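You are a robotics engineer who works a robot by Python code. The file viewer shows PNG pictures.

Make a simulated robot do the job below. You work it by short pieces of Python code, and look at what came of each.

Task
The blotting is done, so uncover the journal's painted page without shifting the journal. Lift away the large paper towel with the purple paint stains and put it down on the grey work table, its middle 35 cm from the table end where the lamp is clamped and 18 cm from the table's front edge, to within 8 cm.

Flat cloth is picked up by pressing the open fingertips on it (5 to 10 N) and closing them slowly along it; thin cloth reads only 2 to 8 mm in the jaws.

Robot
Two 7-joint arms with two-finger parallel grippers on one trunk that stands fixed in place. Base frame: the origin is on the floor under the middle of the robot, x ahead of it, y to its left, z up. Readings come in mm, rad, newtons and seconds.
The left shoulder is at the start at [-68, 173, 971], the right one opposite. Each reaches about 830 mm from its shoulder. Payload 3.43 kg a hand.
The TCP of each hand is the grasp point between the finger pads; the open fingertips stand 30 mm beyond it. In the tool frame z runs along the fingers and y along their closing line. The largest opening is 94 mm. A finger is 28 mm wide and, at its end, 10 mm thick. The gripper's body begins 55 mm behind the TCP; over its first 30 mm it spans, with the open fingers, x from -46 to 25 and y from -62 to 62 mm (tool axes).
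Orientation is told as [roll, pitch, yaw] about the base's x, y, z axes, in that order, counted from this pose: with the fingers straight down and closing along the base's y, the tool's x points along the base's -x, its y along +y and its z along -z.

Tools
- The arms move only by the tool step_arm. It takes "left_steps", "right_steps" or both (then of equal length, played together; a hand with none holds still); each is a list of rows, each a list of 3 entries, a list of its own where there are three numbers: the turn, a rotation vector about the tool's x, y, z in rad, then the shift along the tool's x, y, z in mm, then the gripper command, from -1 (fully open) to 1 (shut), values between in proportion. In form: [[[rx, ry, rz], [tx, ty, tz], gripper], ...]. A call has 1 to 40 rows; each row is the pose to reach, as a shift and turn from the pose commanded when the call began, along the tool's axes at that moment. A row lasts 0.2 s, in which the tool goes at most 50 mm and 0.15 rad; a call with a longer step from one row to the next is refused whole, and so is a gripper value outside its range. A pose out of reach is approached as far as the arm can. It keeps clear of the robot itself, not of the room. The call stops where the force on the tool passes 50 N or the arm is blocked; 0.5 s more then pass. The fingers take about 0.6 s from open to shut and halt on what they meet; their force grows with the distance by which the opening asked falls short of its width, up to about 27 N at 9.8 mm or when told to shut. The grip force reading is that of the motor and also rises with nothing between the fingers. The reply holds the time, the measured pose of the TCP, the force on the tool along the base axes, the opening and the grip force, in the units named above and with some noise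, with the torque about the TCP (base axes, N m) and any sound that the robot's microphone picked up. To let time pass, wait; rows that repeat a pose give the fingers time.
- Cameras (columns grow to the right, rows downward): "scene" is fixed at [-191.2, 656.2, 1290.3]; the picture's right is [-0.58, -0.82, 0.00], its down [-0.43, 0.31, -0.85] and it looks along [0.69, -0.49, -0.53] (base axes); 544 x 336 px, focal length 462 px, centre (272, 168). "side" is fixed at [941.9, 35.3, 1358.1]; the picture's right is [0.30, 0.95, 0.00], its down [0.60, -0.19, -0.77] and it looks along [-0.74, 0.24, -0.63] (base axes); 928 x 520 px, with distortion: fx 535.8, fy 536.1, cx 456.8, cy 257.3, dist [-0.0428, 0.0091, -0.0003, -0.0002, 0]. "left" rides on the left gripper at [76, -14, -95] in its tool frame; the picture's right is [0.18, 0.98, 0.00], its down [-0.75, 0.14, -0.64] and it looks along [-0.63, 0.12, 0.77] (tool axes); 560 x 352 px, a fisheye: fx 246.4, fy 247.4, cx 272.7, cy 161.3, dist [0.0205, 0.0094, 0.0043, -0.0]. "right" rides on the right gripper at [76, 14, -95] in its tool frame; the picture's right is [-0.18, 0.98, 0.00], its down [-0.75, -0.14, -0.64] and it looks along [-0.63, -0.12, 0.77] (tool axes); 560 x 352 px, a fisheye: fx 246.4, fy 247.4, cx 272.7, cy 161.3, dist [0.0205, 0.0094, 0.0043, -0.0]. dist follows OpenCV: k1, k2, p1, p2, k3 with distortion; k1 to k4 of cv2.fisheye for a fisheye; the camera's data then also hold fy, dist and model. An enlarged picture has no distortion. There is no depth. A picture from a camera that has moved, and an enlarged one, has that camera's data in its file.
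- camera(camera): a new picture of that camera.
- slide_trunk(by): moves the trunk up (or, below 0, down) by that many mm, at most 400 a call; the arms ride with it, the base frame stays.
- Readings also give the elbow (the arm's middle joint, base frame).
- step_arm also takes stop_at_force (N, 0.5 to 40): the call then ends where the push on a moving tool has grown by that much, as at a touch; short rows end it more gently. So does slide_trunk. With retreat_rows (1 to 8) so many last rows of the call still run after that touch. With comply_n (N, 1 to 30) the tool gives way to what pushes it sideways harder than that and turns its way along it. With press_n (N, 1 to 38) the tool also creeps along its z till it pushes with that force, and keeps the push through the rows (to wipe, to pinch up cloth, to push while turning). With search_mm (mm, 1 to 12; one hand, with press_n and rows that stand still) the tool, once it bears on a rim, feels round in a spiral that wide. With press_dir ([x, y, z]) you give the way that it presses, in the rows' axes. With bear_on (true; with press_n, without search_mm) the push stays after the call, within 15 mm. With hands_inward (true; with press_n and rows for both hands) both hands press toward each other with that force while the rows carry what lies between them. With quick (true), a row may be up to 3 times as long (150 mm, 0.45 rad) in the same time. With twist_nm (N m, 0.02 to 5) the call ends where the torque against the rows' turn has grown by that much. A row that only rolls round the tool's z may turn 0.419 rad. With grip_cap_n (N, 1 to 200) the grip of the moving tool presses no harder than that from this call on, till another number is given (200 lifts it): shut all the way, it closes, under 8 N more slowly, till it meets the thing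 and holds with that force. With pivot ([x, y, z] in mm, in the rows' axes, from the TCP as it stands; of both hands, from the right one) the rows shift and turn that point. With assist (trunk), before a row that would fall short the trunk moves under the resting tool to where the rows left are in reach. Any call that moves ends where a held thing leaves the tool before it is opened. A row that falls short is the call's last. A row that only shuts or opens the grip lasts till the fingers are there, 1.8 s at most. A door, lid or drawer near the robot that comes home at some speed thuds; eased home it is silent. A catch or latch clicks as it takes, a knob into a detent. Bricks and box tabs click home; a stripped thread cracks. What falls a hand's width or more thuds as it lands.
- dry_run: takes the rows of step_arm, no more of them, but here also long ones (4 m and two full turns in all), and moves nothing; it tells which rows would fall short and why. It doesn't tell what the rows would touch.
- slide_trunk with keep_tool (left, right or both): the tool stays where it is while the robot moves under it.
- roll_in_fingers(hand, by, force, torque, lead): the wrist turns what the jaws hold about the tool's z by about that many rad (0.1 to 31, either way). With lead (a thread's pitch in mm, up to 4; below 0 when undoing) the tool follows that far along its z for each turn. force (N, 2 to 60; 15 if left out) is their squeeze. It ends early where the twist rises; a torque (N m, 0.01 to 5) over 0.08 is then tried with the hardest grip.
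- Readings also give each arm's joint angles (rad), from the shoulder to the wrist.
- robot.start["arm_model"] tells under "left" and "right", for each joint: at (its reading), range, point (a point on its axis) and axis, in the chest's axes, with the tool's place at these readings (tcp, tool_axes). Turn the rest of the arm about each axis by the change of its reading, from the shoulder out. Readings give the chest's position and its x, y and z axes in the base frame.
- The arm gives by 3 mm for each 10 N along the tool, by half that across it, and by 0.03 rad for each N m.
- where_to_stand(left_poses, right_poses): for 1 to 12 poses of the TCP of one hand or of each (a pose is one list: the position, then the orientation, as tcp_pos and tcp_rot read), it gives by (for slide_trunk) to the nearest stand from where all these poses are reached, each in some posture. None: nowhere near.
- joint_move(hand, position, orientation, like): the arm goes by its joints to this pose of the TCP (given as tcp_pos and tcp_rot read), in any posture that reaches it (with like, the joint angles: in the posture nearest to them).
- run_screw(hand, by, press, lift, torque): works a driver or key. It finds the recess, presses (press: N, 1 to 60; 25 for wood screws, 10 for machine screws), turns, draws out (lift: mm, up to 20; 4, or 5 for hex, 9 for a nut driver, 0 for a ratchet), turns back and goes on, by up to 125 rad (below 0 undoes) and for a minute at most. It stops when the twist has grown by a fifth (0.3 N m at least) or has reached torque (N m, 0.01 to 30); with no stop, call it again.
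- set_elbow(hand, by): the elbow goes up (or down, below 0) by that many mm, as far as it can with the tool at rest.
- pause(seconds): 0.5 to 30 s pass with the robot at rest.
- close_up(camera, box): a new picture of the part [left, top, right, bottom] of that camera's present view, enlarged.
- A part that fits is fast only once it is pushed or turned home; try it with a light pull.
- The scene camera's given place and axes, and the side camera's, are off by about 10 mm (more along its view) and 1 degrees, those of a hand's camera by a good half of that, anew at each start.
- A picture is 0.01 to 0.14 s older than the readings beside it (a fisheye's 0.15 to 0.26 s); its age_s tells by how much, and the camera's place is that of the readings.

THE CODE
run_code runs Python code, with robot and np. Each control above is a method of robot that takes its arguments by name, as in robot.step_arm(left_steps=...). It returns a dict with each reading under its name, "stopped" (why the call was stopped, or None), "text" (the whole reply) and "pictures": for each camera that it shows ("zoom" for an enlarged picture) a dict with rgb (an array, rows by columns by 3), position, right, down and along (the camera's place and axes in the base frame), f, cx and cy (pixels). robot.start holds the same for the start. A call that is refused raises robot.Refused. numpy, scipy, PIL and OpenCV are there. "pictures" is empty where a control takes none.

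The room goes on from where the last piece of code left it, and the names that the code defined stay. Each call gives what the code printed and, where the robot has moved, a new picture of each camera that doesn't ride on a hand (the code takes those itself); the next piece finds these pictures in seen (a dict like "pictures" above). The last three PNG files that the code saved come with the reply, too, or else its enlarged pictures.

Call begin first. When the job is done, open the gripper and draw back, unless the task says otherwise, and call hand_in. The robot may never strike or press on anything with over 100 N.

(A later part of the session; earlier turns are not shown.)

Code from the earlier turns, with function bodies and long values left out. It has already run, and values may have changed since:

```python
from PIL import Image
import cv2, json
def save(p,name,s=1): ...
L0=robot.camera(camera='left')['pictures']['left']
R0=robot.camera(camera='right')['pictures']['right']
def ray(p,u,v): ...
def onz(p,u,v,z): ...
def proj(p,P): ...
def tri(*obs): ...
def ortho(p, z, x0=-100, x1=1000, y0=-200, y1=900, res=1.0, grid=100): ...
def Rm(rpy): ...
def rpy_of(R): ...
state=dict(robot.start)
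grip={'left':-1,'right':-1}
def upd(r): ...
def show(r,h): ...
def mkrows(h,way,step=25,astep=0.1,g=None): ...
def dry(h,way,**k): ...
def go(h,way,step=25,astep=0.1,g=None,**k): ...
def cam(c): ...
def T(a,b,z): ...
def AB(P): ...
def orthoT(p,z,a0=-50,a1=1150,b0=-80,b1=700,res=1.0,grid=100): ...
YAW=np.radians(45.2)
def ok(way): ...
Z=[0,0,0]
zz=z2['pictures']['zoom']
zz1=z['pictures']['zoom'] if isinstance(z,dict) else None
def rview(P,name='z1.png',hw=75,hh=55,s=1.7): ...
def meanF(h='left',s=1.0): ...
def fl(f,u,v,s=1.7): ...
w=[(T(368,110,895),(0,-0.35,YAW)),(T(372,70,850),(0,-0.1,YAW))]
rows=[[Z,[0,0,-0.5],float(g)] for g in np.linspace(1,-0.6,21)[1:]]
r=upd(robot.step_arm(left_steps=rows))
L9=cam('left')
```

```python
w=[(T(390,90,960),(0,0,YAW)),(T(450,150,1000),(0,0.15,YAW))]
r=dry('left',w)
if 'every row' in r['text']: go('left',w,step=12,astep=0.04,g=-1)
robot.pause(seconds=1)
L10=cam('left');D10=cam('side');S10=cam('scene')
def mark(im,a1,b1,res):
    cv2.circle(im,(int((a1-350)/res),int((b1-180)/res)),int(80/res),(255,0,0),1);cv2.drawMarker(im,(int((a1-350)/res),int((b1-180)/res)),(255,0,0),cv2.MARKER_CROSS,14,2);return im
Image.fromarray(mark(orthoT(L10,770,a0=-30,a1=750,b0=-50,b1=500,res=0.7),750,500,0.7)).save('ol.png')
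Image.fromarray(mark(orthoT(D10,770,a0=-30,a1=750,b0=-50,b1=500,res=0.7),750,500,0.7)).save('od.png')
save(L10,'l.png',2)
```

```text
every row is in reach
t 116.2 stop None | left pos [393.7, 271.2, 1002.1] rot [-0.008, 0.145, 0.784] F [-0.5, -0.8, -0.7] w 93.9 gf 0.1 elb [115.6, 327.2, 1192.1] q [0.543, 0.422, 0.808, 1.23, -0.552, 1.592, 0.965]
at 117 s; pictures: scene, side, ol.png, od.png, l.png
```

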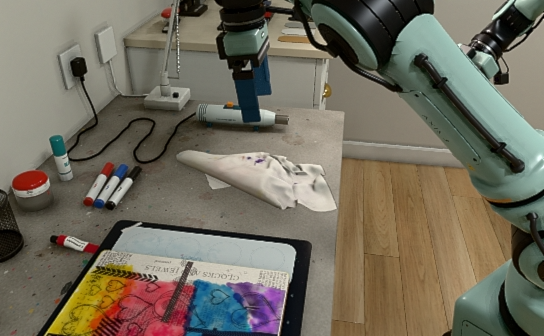

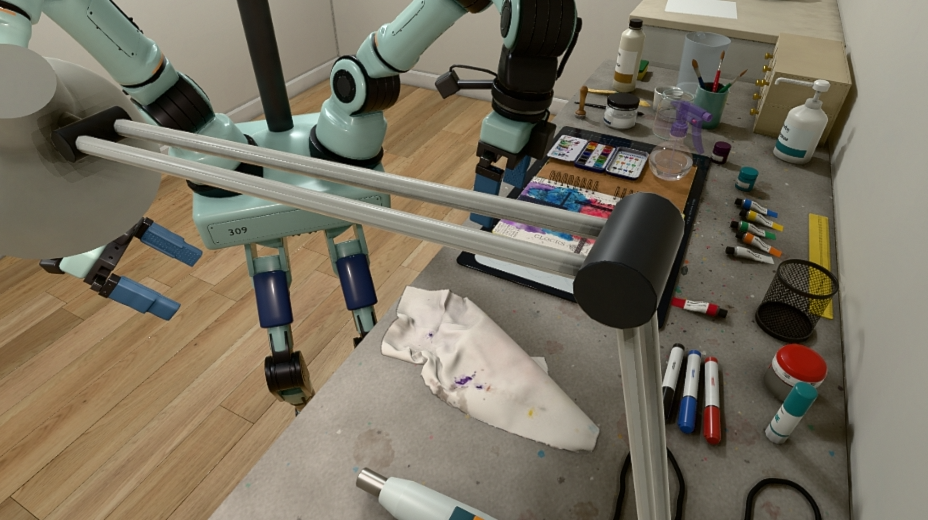

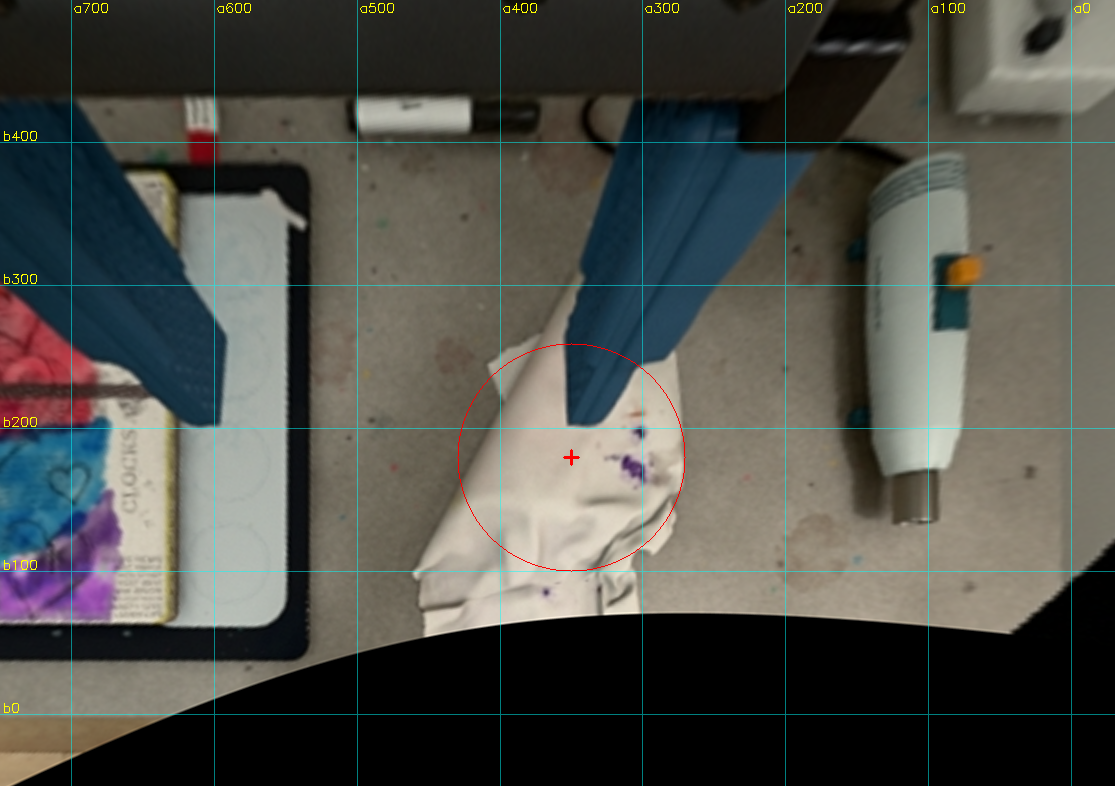

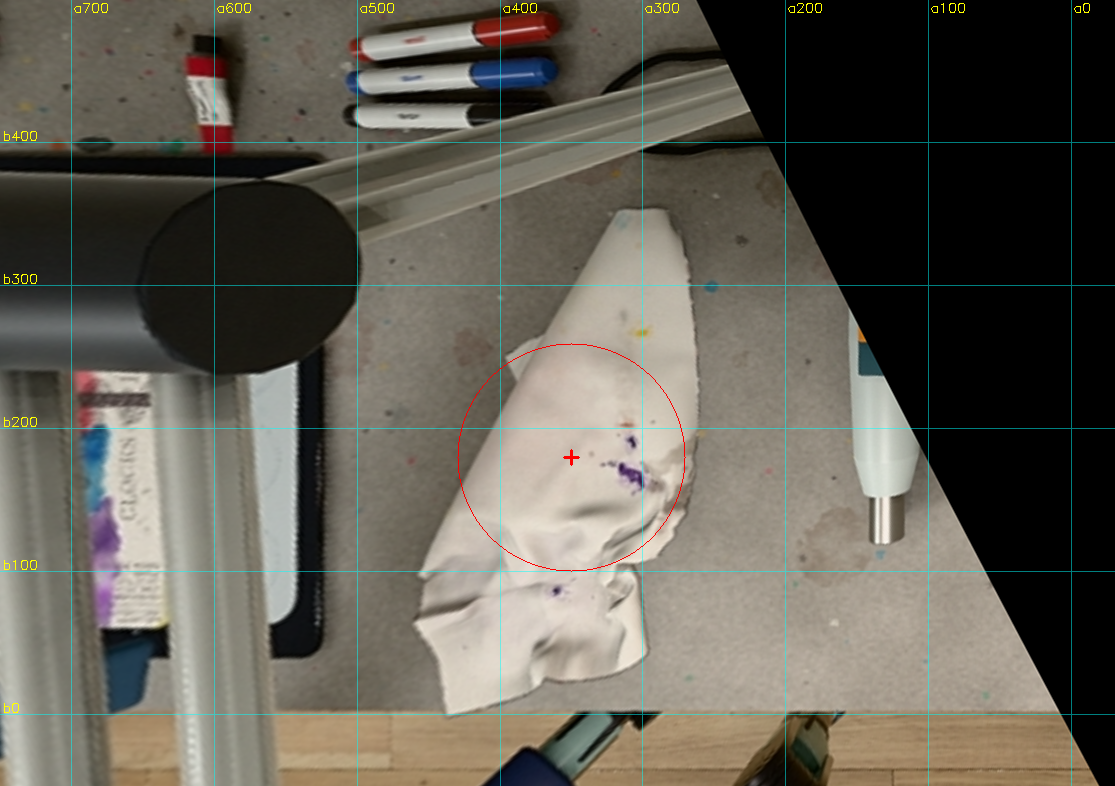

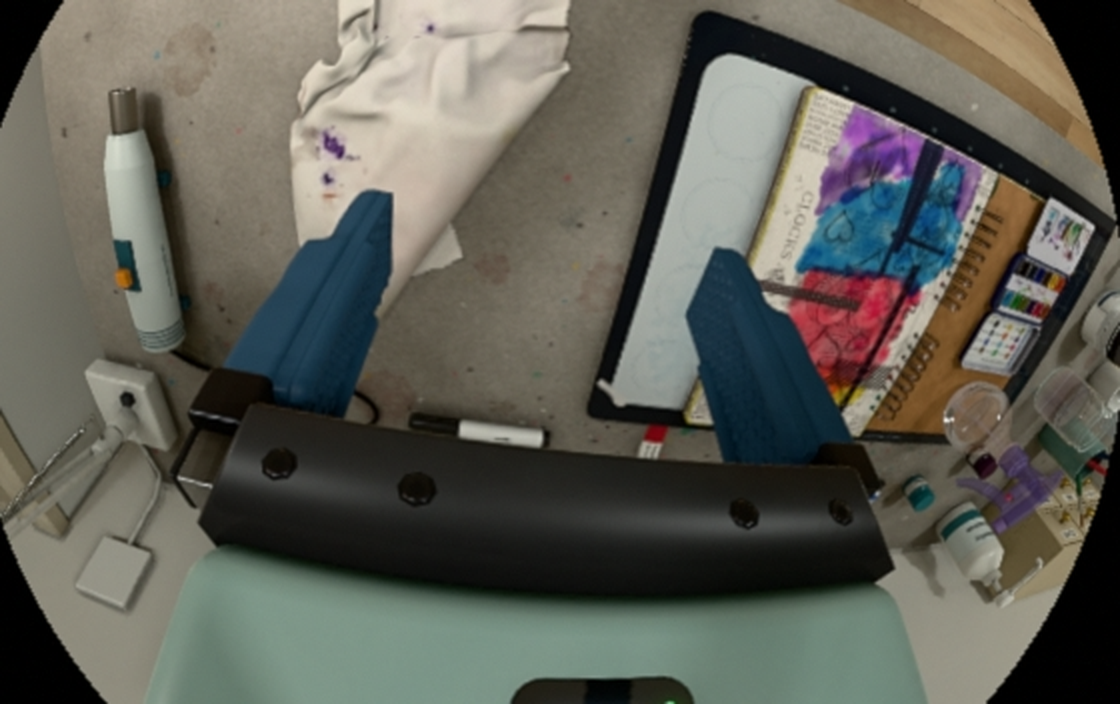

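```python
w=[(T(520,280,930),(0,0.0,YAW)),(T(560,345,850),(0,0,YAW))]
r=dry('left',w)
if 'every row' in r['text']: go('left',w,step=12,astep=0.04,g=-1)
robot.pause(seconds=0.6)
L11=cam('left');save(L11,'l.png',2)
def lzoom(P,hw=40):
    p=cam('left');u,v=proj(p,P)[0]
    return robot.close_up(camera='left',box=[int(u-hw),int(v-hw),int(u+hw),int(v+hw)])['pictures']['zoom']
g1=lzoom(T(560,362,765),50);save(g1,'z1.png',1.8)
A11=robot.close_up(camera='scene',box=[85,205,175,261])['pictures']['zoom'];save(A11,'z2.png',2)
```

```text
every row is in reach
t 122.5 stop None | left pos [454.1, 485.6, 847.5] rot [0.007, 0.007, 0.791] F [-0.4, 0.1, 0.6] w 93.9 gf 0.1 elb [183.3, 363.9, 1049.0] q [0.606, 0.902, 0.597, 0.559, -0.749, 1.499, 0.449]
at 123 s; pictures: scene, side, l.png, z1.png, z2.png
```

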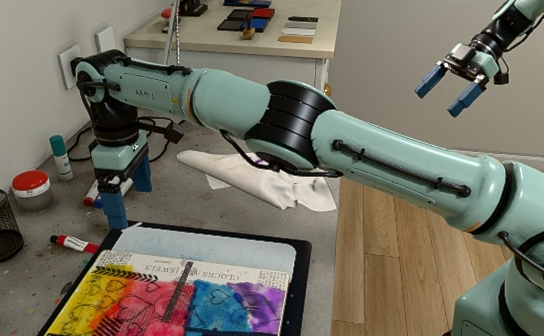

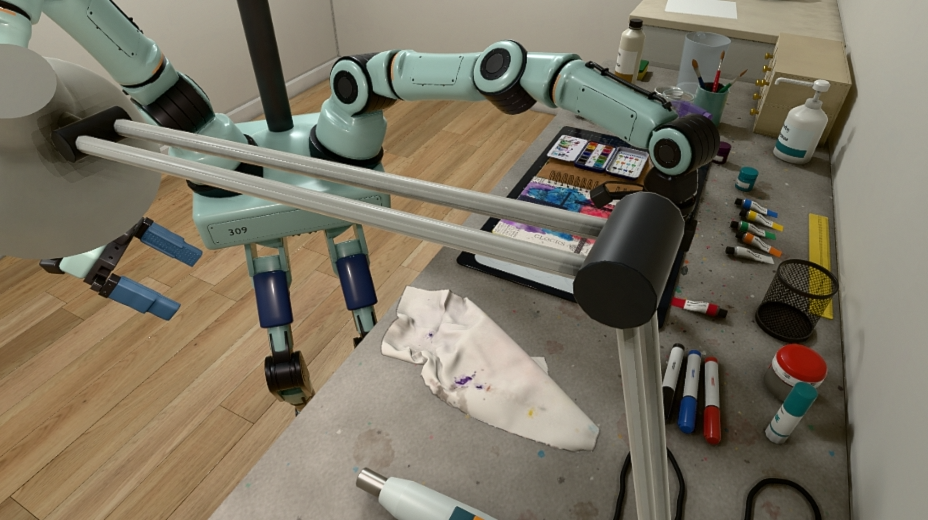

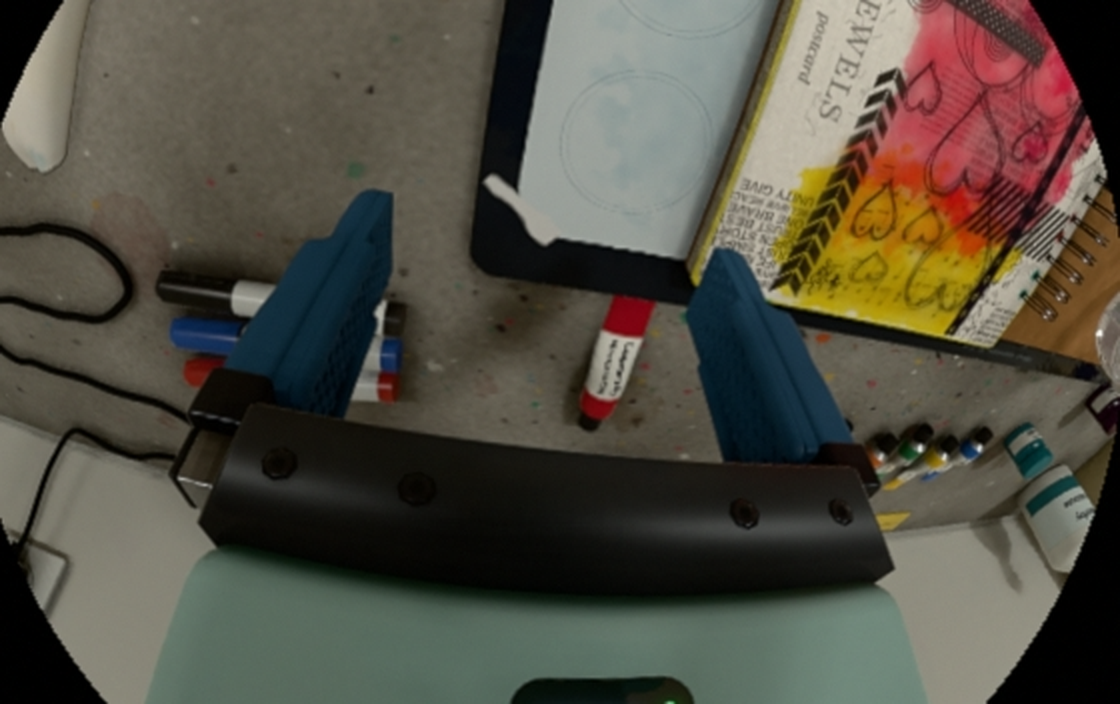

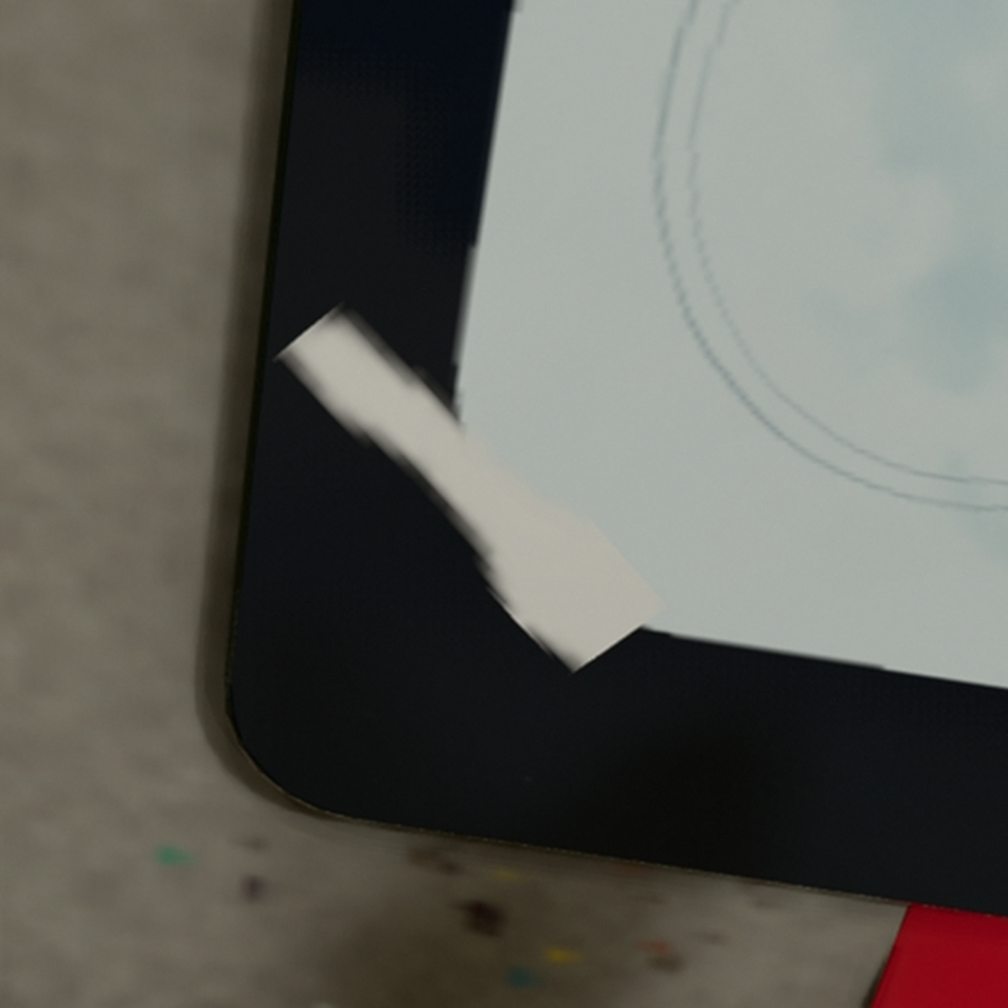

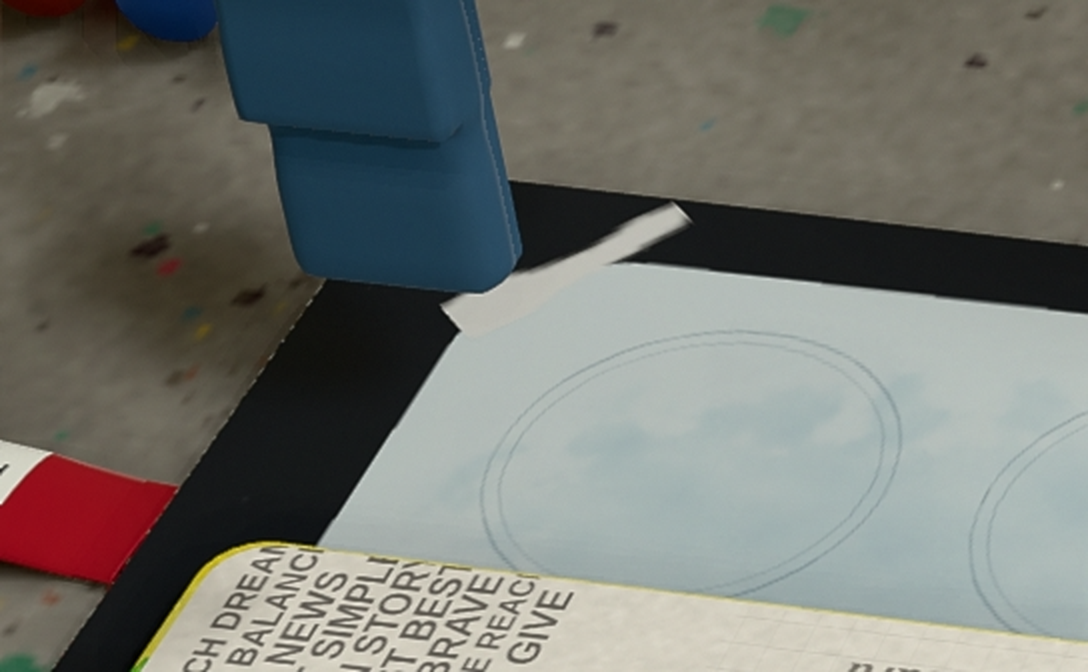

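```python
def q(p,u,v,s): return (p,u/s-0.25,v/s-0.25)
for nm,(u1,v1),(u2,v2) in [('n1',(277,357),(672,201)),('n2',(342,306),(692,221)),('w1',(574,671),(441,306)),('w2',(664,607),(466,337))]:
    P=tri(q(g1,u1,v1,1.8),q(A11,u2,v2,2));print(nm,P,AB(P[0]),'L',AB(onz(*q(g1,u1,v1,1.8),765)),'S',AB(onz(*q(A11,u2,v2,2),767.5)))
# rectified start vs now, same scene camera
o1=orthoT(zz,767.5,a0=520,a1=640,b0=320,b1=420,res=0.2,grid=20);o2=orthoT(A11,767.5,a0=520,a1=640,b0=320,b1=420,res=0.2,grid=20)
o3=orthoT(zz1,765,a0=520,a1=640,b0=320,b1=420,res=0.2,grid=20);o4=orthoT(L0,765,a0=520,a1=640,b0=320,b1=420,res=0.2,grid=20)
o5=orthoT(g1,765,a0=520,a1=640,b0=320,b1=420,res=0.2,grid=20);o6=orthoT(R0,765,a0=520,a1=640,b0=320,b1=420,res=0.2,grid=20)
Image.fromarray(np.vstack([np.hstack([o1,o2]),np.hstack([o4,o5]),np.hstack([o3,o6])])).save('z1.png')
for y0,y1,pit in [(95.7,65,0),(5.7,-25,0),(5.7,-25,-0.3)]:
    print(y0,pit,ok([(T(553,357,830),(0,pit,np.radians(y0))),(T(553,357,795),None),(T(593,372,795),(0,pit,np.radians(y1)))]))
```

```text
n1 (array([472.5, 473.6, 770. ]), [0.3, 0.3]) [539.1 347.7] L [538.8 349.6] S [536.1 349.7]
n2 (array([465.6, 473.1, 770.5]), [0.4, 0.4]) [543.6 342.5] L [543.4 344.4] S [540.1 344.9]
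w1 (array([469.3, 510.1, 769.5]), [0.3, 0.3]) [567.1 371.4] L [567.5 373.7] S [564.7 373.2]
w2 (array([459.7, 509.5, 769.8]), [0.7, 0.7]) [573.5 364.2] L [574.  366.1] S [570.6 366.6]
95.7 0 left hand would fall short: row 10, 11 (row 10: the arm is stretched; short by 12.0 mm and 0.14 rad; the last pose is in reach with the trunk moved by 50.0 mm; with assist the robot looks for a place from which the rows are in reach)
5.7 0 left hand would fall short: row 9, 10 (row 9: the arm is stretched; short by 11.0 mm and 0.14 rad; the last pose is in reach with the trunk moved by 50.0 mm; with assist the robot looks for a place from which the rows are in reach)
5.7 -0.3 every row is in reach
at 123 s; pictures: scene, side, z1.png
```

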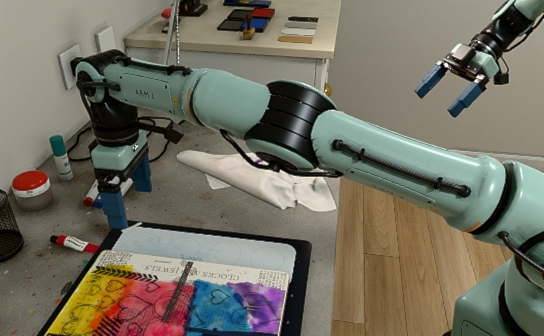

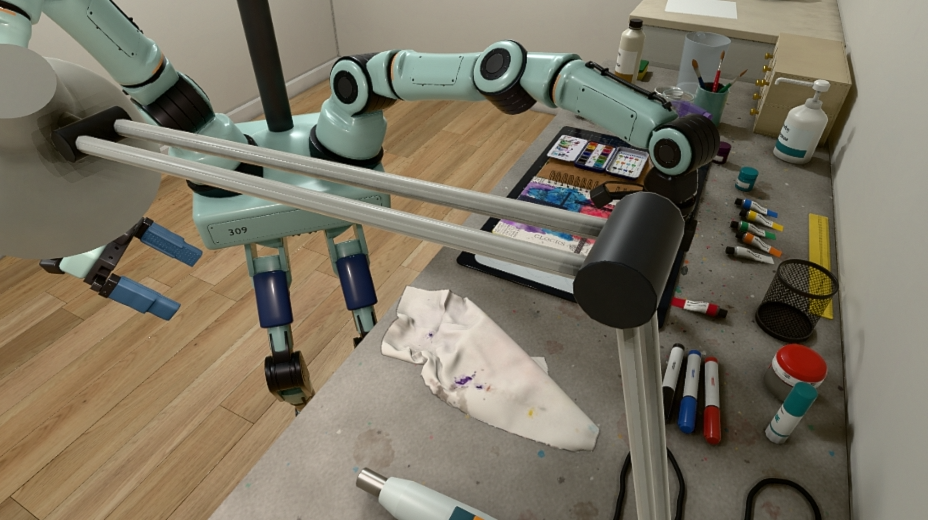

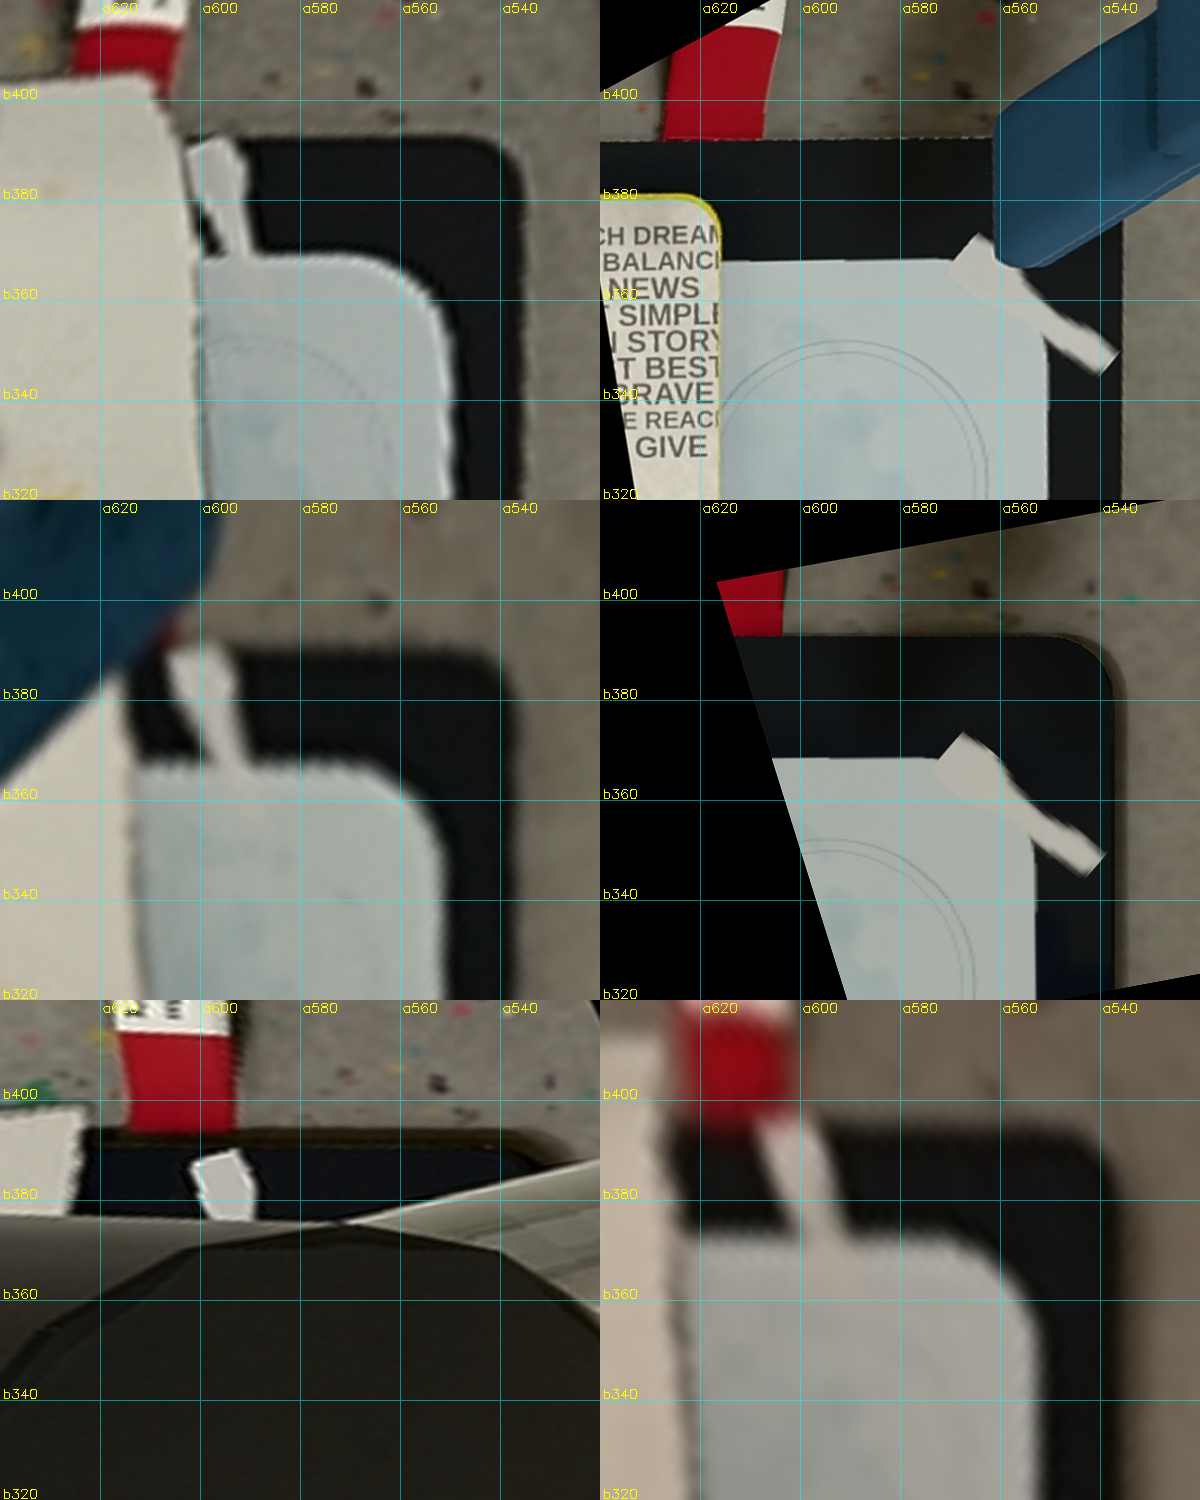

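```python
PIT=-0.3
OFF=np.array([12.,0,28.5])   # contact edge in tool axes
def tcp_for(a_,b_,z_,yawdeg):
    rpy=(0,PIT,np.radians(yawdeg));return T(a_,b_,z_)-Rm(rpy)@OFF,rpy
w=[tcp_for(556.5,359,815,7),tcp_for(556.5,359,780,7)]
r=dry('left',w+[tcp_for(556.5,359,765,7),tcp_for(596,373,765,-27)])
if 'every row' in r['text']:
    go('left',w[:1],step=8,astep=0.06,g=0.85)
    go('left',w[1:],step=4)
    robot.pause(seconds=0.6)
    g2=lzoom(T(556,359,768),60);save(g2,'z1.png',1.8)
    A12=robot.close_up(camera='scene',box=[85,195,175,251])['pictures']['zoom'];save(A12,'z2.png',2)
    print('contact pt',AB(np.array(state['left_tcp_pos'])+Rm(state['left_tcp_rot'])@OFF))
```

```text
every row is in reach
t 126.2 stop None | left pos [471.7, 492.4, 845.7] rot [0.0, -0.303, 0.125] F [0.2, 1.3, -1.0] w 7.0 gf 0.0 elb [126.0, 404.5, 1093.2] q [0.876, 0.754, 0.817, 1.025, -0.815, 1.018, -0.072]
t 128.5 stop None | left pos [472.1, 497.3, 812.2] rot [-0.001, -0.306, 0.126] F [-0.1, 0.2, 0.0] w 7.0 gf 0.0 elb [133.7, 409.0, 1076.1] q [0.878, 0.803, 0.787, 1.037, -0.829, 0.953, -0.07]
contact pt [557.8 362. ]
at 129 s; pictures: scene, side, z1.png, z2.png
```

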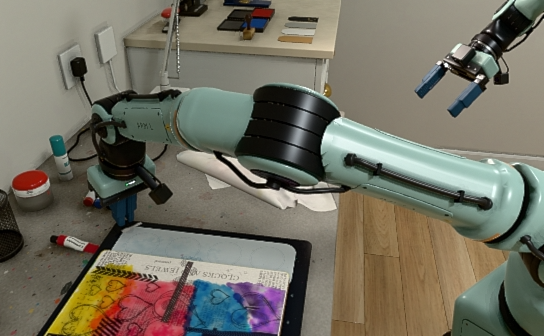

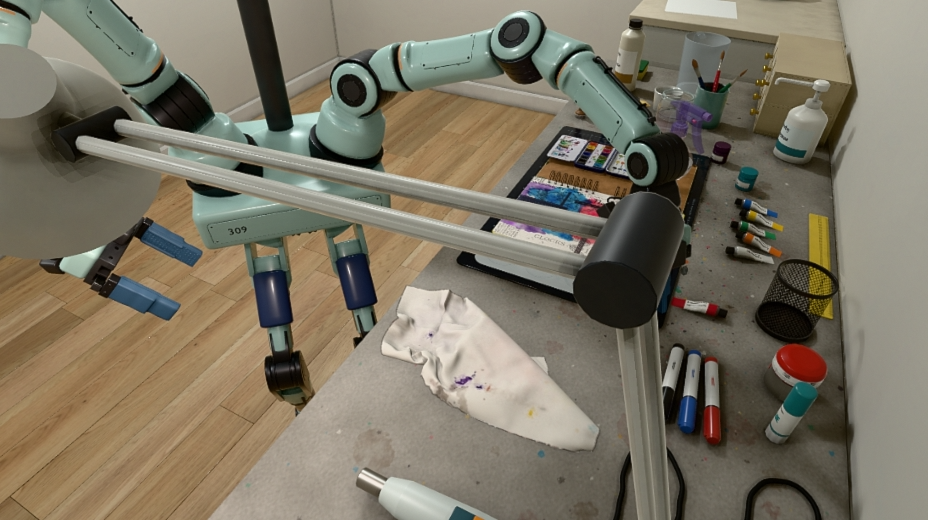

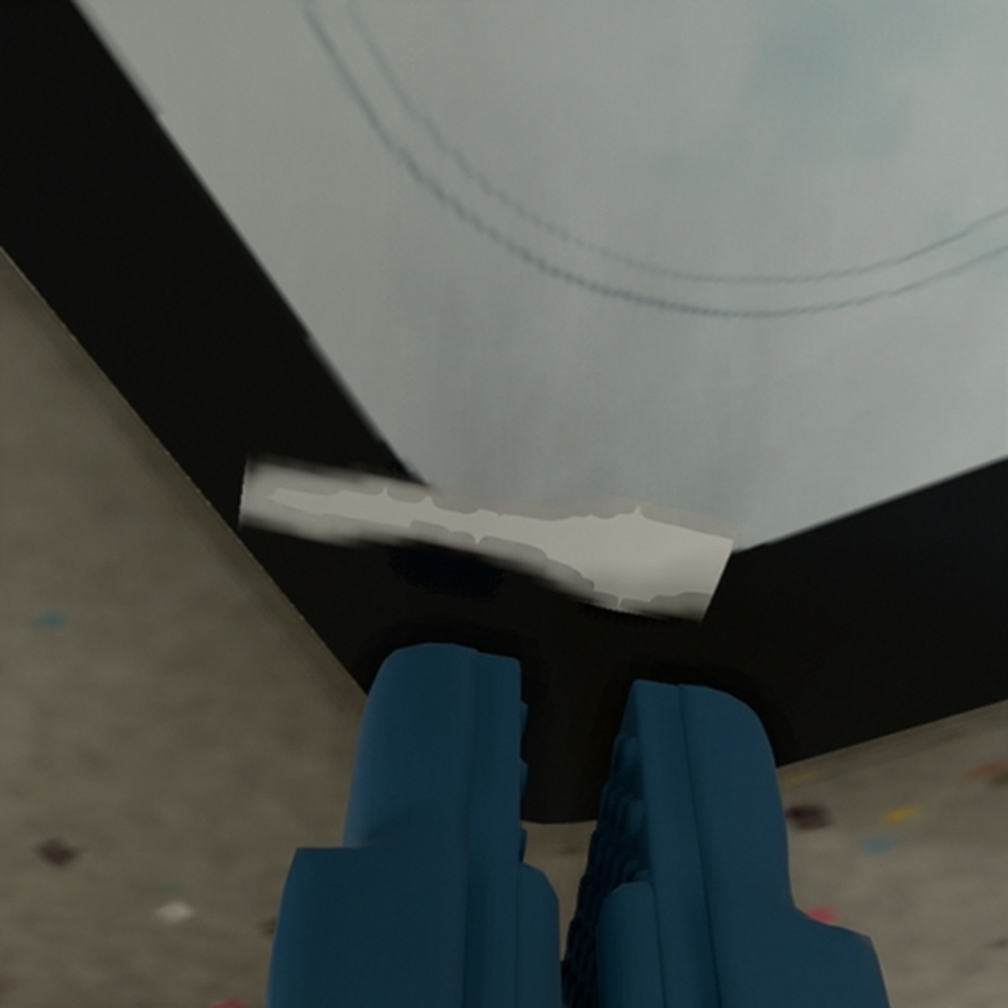

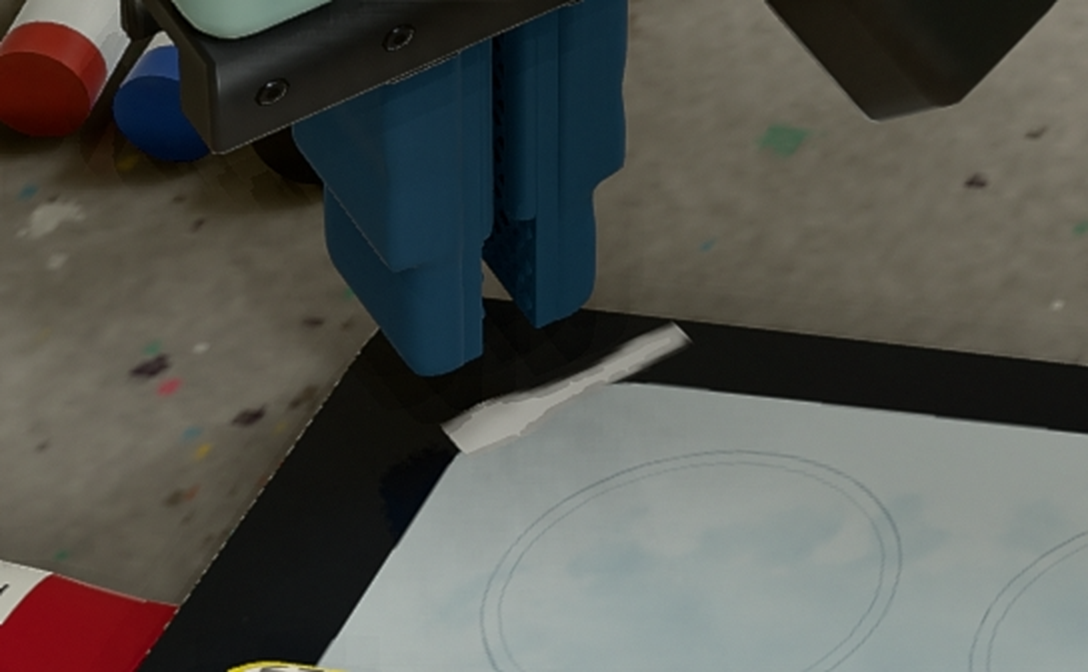

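```python
cp=np.array(state['left_tcp_pos'])+Rm(state['left_tcp_rot'])@OFF
print('cp',cp,AB(cp),'proj',proj(g2,cp)*1.8)
tip=onz(*q(g2,578,672,1.8),cp[2]+1);print('tip',AB(tip))
for z_ in (764,766,768):
    n_=onz(*q(g2,245,490,1.8),z_);w_=onz(*q(g2,719,579,1.8),z_);print(z_,AB(n_),AB(w_),AB((n_+w_)/2),np.degrees(np.arctan2(*(w_-n_)[[1,0]])))
print(tri(q(g2,733,539,1.8),q(g1,664,607,1.8)),tri(q(g2,703,620,1.8),q(g1,574,671,1.8)))
go('left',[tcp_for(556.5,358.5,773,7)],step=2)
g2=lzoom(T(556,359,768),60);save(g2,'z1.png',1.8)
cp=np.array(state['left_tcp_pos'])+Rm(state['left_tcp_rot'])@OFF;print(cp,AB(cp))
```

```text
cp [469.26920793 496.91269285 781.40898492] [557.8 362. ] proj [[540.30097965 697.84446767]]
tip [562.  359.9]
764 [538.3 347.6] [568.2 371.5] [553.2 359.5] 96.58212791269032
766 [539.5 346.3] [568.9 369.8] [554.2 358.1] 96.58212791269035
768 [540.7 345.1] [569.6 368.1] [555.1 356.6] 96.58212791269037
(array([458.9, 508.1, 771. ]), [0.1, 0.1]) (array([469.4, 510.1, 768.5]), [0.3, 0.3])
t 130.5 stop None | left pos [470.8, 493.6, 803.3] rot [0.001, -0.292, 0.119] F [-0.3, 0.8, 0.0] w 7.0 gf 0.1 elb [132.1, 409.6, 1075.8] q [0.874, 0.81, 0.778, 1.047, -0.833, 0.948, -0.068]
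[467.53206555 493.23797267 772.5519994 ] [556.5 358.2]
at 131 s; pictures: scene, side, z1.png
```

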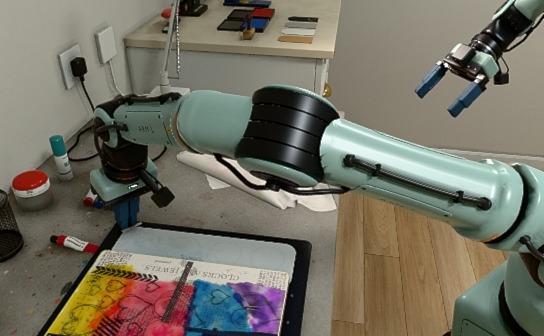

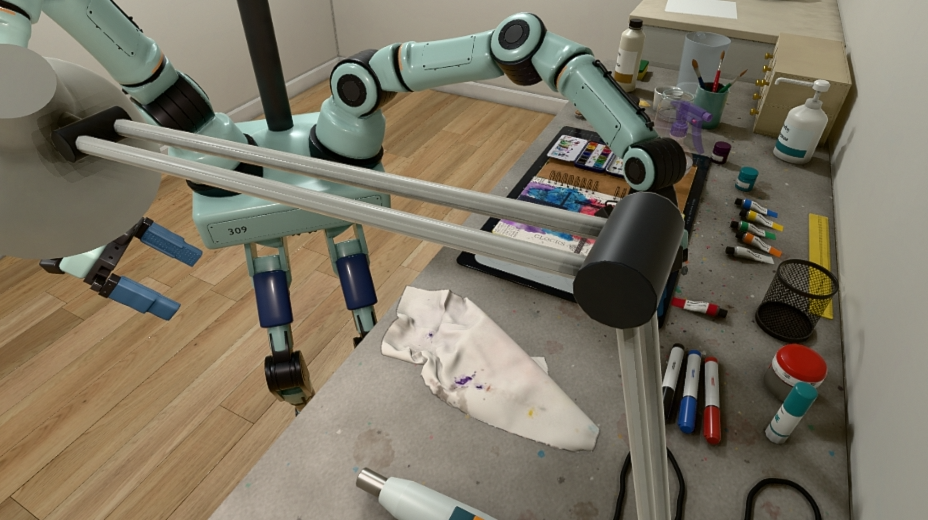

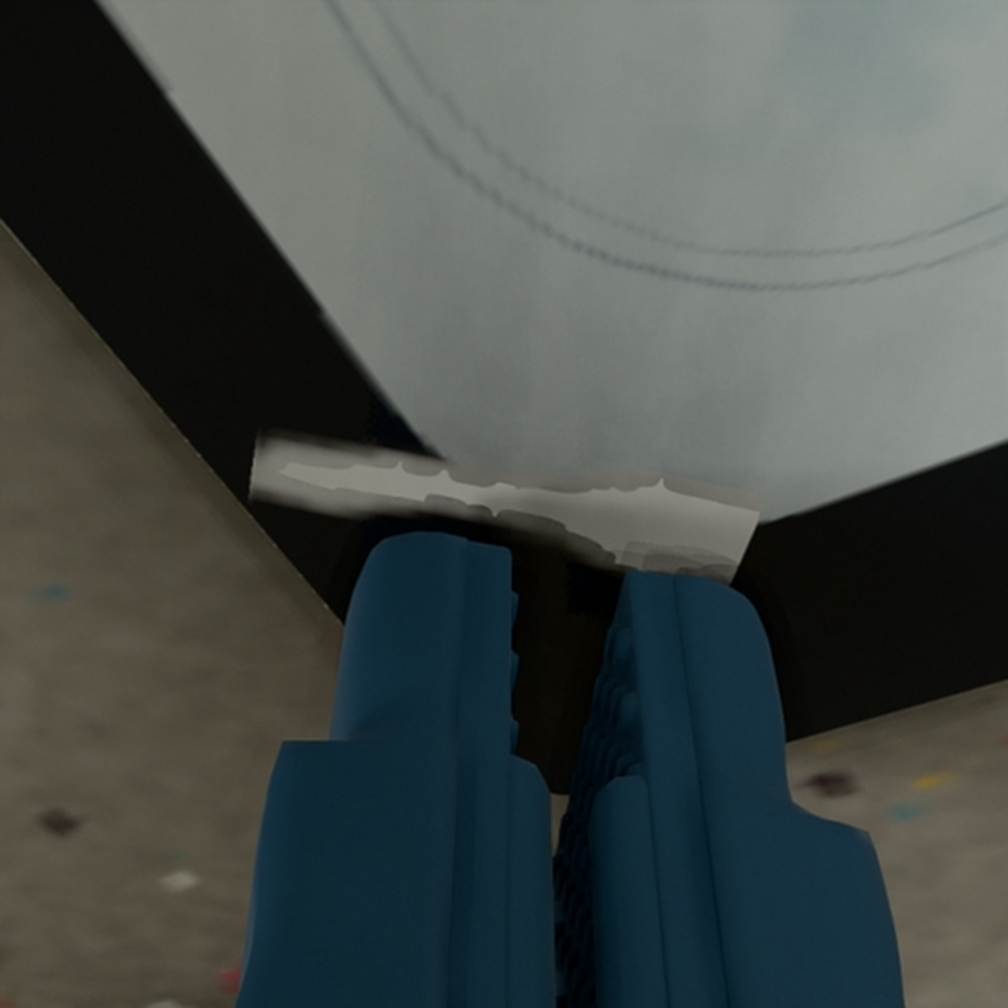

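```python
go('left',[tcp_for(555.5,357,771,7)],step=1)
go('left',[tcp_for(555.5,357,761,7)],step=0.7,stop_at_force=2)
meanF()
g2=lzoom(T(556,359,768),60);save(g2,'z1.png',1.8)
cp=np.array(state['left_tcp_pos'])+Rm(state['left_tcp_rot'])@OFF;print(cp,AB(cp))
A12=robot.close_up(camera='scene',box=[85,195,175,251])['pictures']['zoom'];save(A12,'z2.png',2)
```

```text
t 131.5 stop None | left pos [468.5, 492.5, 800.4] rot [-0.006, -0.301, 0.121] F [0.3, 0.7, -0.9] w 7.0 gf 0.0 elb [127.5, 414.2, 1072.7] q [0.899, 0.817, 0.817, 1.068, -0.866, 0.941, -0.049]
t 133.2 stop stopped in row 6 (left hand): the force on the tool changed by as much as was asked; the commanded pose now lies on the row's line, as far along as the tool got | left pos [470.5, 491.5, 798.6] rot [-0.006, -0.301, 0.121] F [0.4, -0.1, 2.2] w 7.0 gf 0.1 elb [127.2, 412.5, 1070.3] q [0.897, 0.819, 0.813, 1.068, -0.866, 0.937, -0.047]
  meanF [0.56, -0.64, 2.6] w 7.0
[467.331567   491.06679791 767.82413119] [555.1 356.5]
at 134 s; pictures: scene, side, z1.png, z2.png
```

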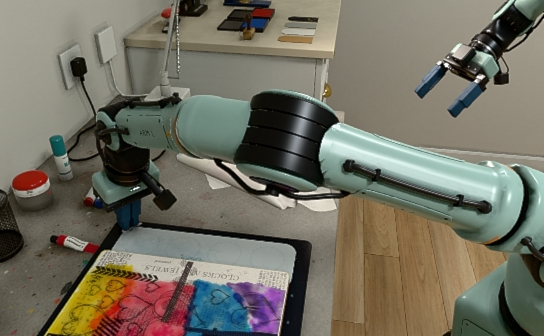

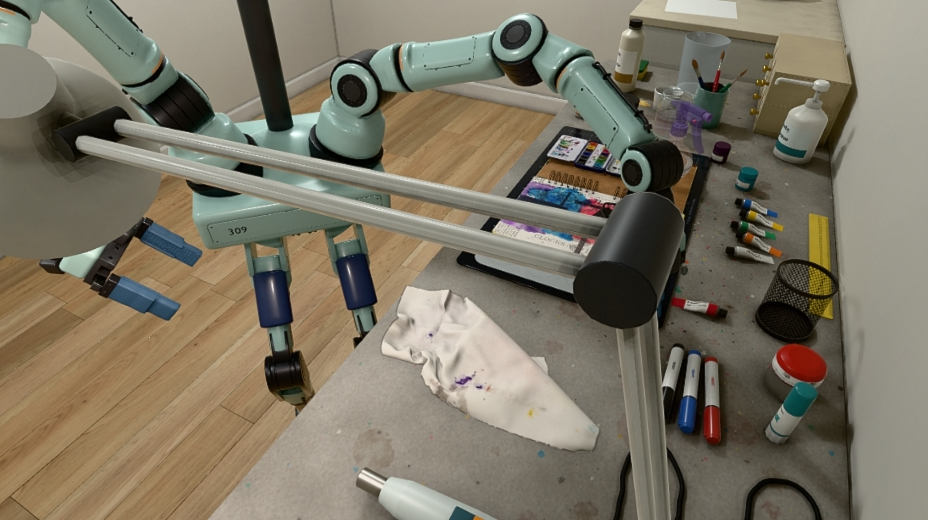

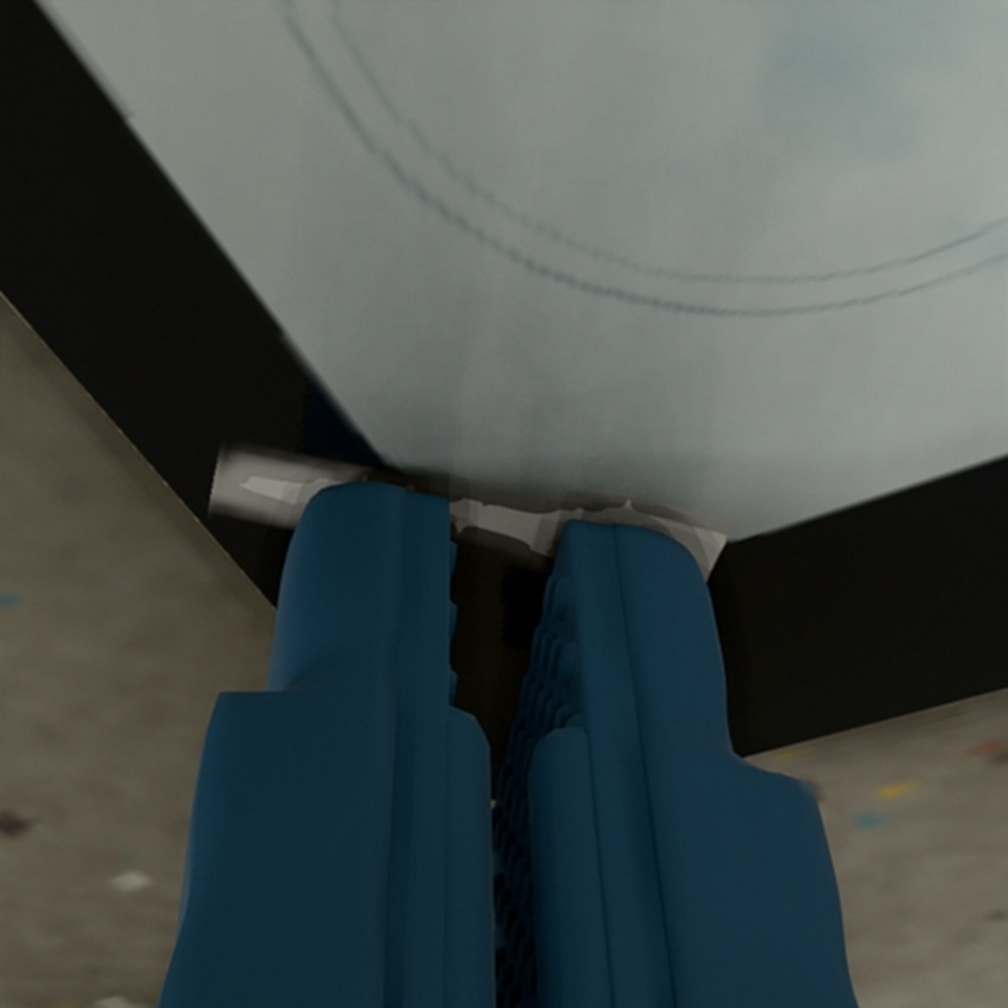

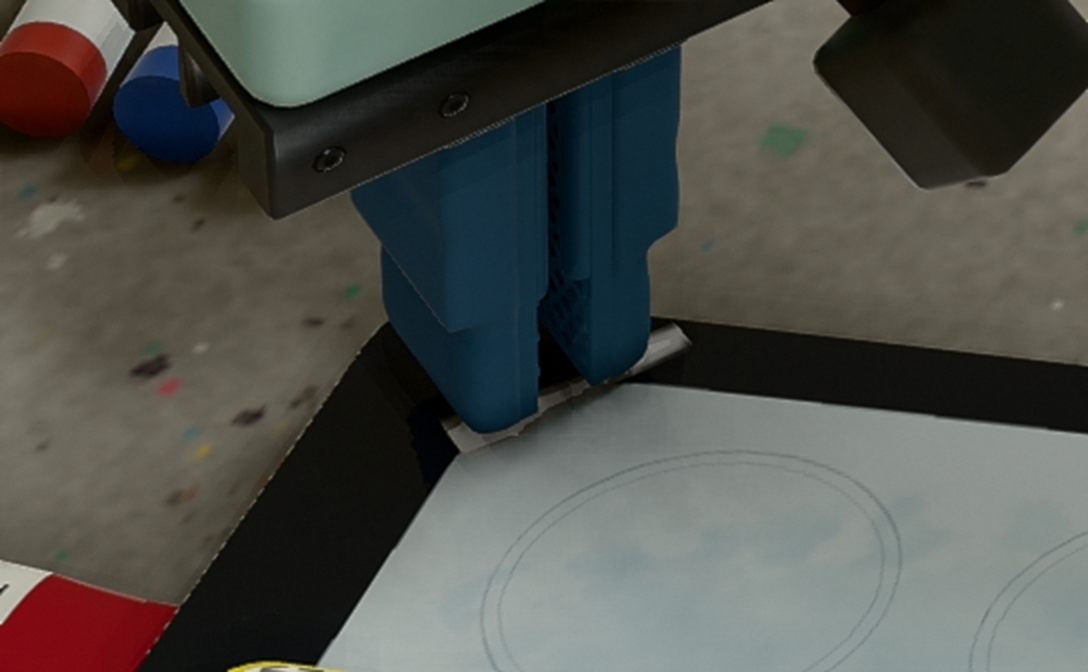

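```python
def slide(a_,b_,yawdeg,n=2.0):
    Rr=Rm(state['left_tcp_rot']);cp=np.array(state['left_tcp_pos'])+Rr@OFF
    r=go('left',[tcp_for(a_,b_,cp[2],yawdeg)],step=1.2,astep=0.02,press_n=n,press_dir=(Rr.T@np.array([0,0,-1.])).tolist())
    cp=np.array(state['left_tcp_pos'])+Rm(state['left_tcp_rot'])@OFF;print(cp,AB(cp));return cp
cp=slide(568,361.5,-4)
g2=lzoom(cp,60);save(g2,'z1.png',1.8)
A12=robot.close_up(camera='scene',box=[75,200,165,256])['pictures']['zoom'];save(A12,'z2.png',2)
```

```text
t 136.8 stop None | left pos [464.0, 502.8, 799.8] rot [0.003, -0.301, -0.062] F [-0.9, 0.3, 2.4] w 7.1 gf 0.1 elb [122.2, 419.6, 1063.6] q [0.937, 0.853, 0.873, 1.012, -0.836, 0.984, -0.302]
[461.00010768 503.07189648 769.02376374] [568.  360.5]
at 137 s; pictures: scene, side, z1.png, z2.png
```

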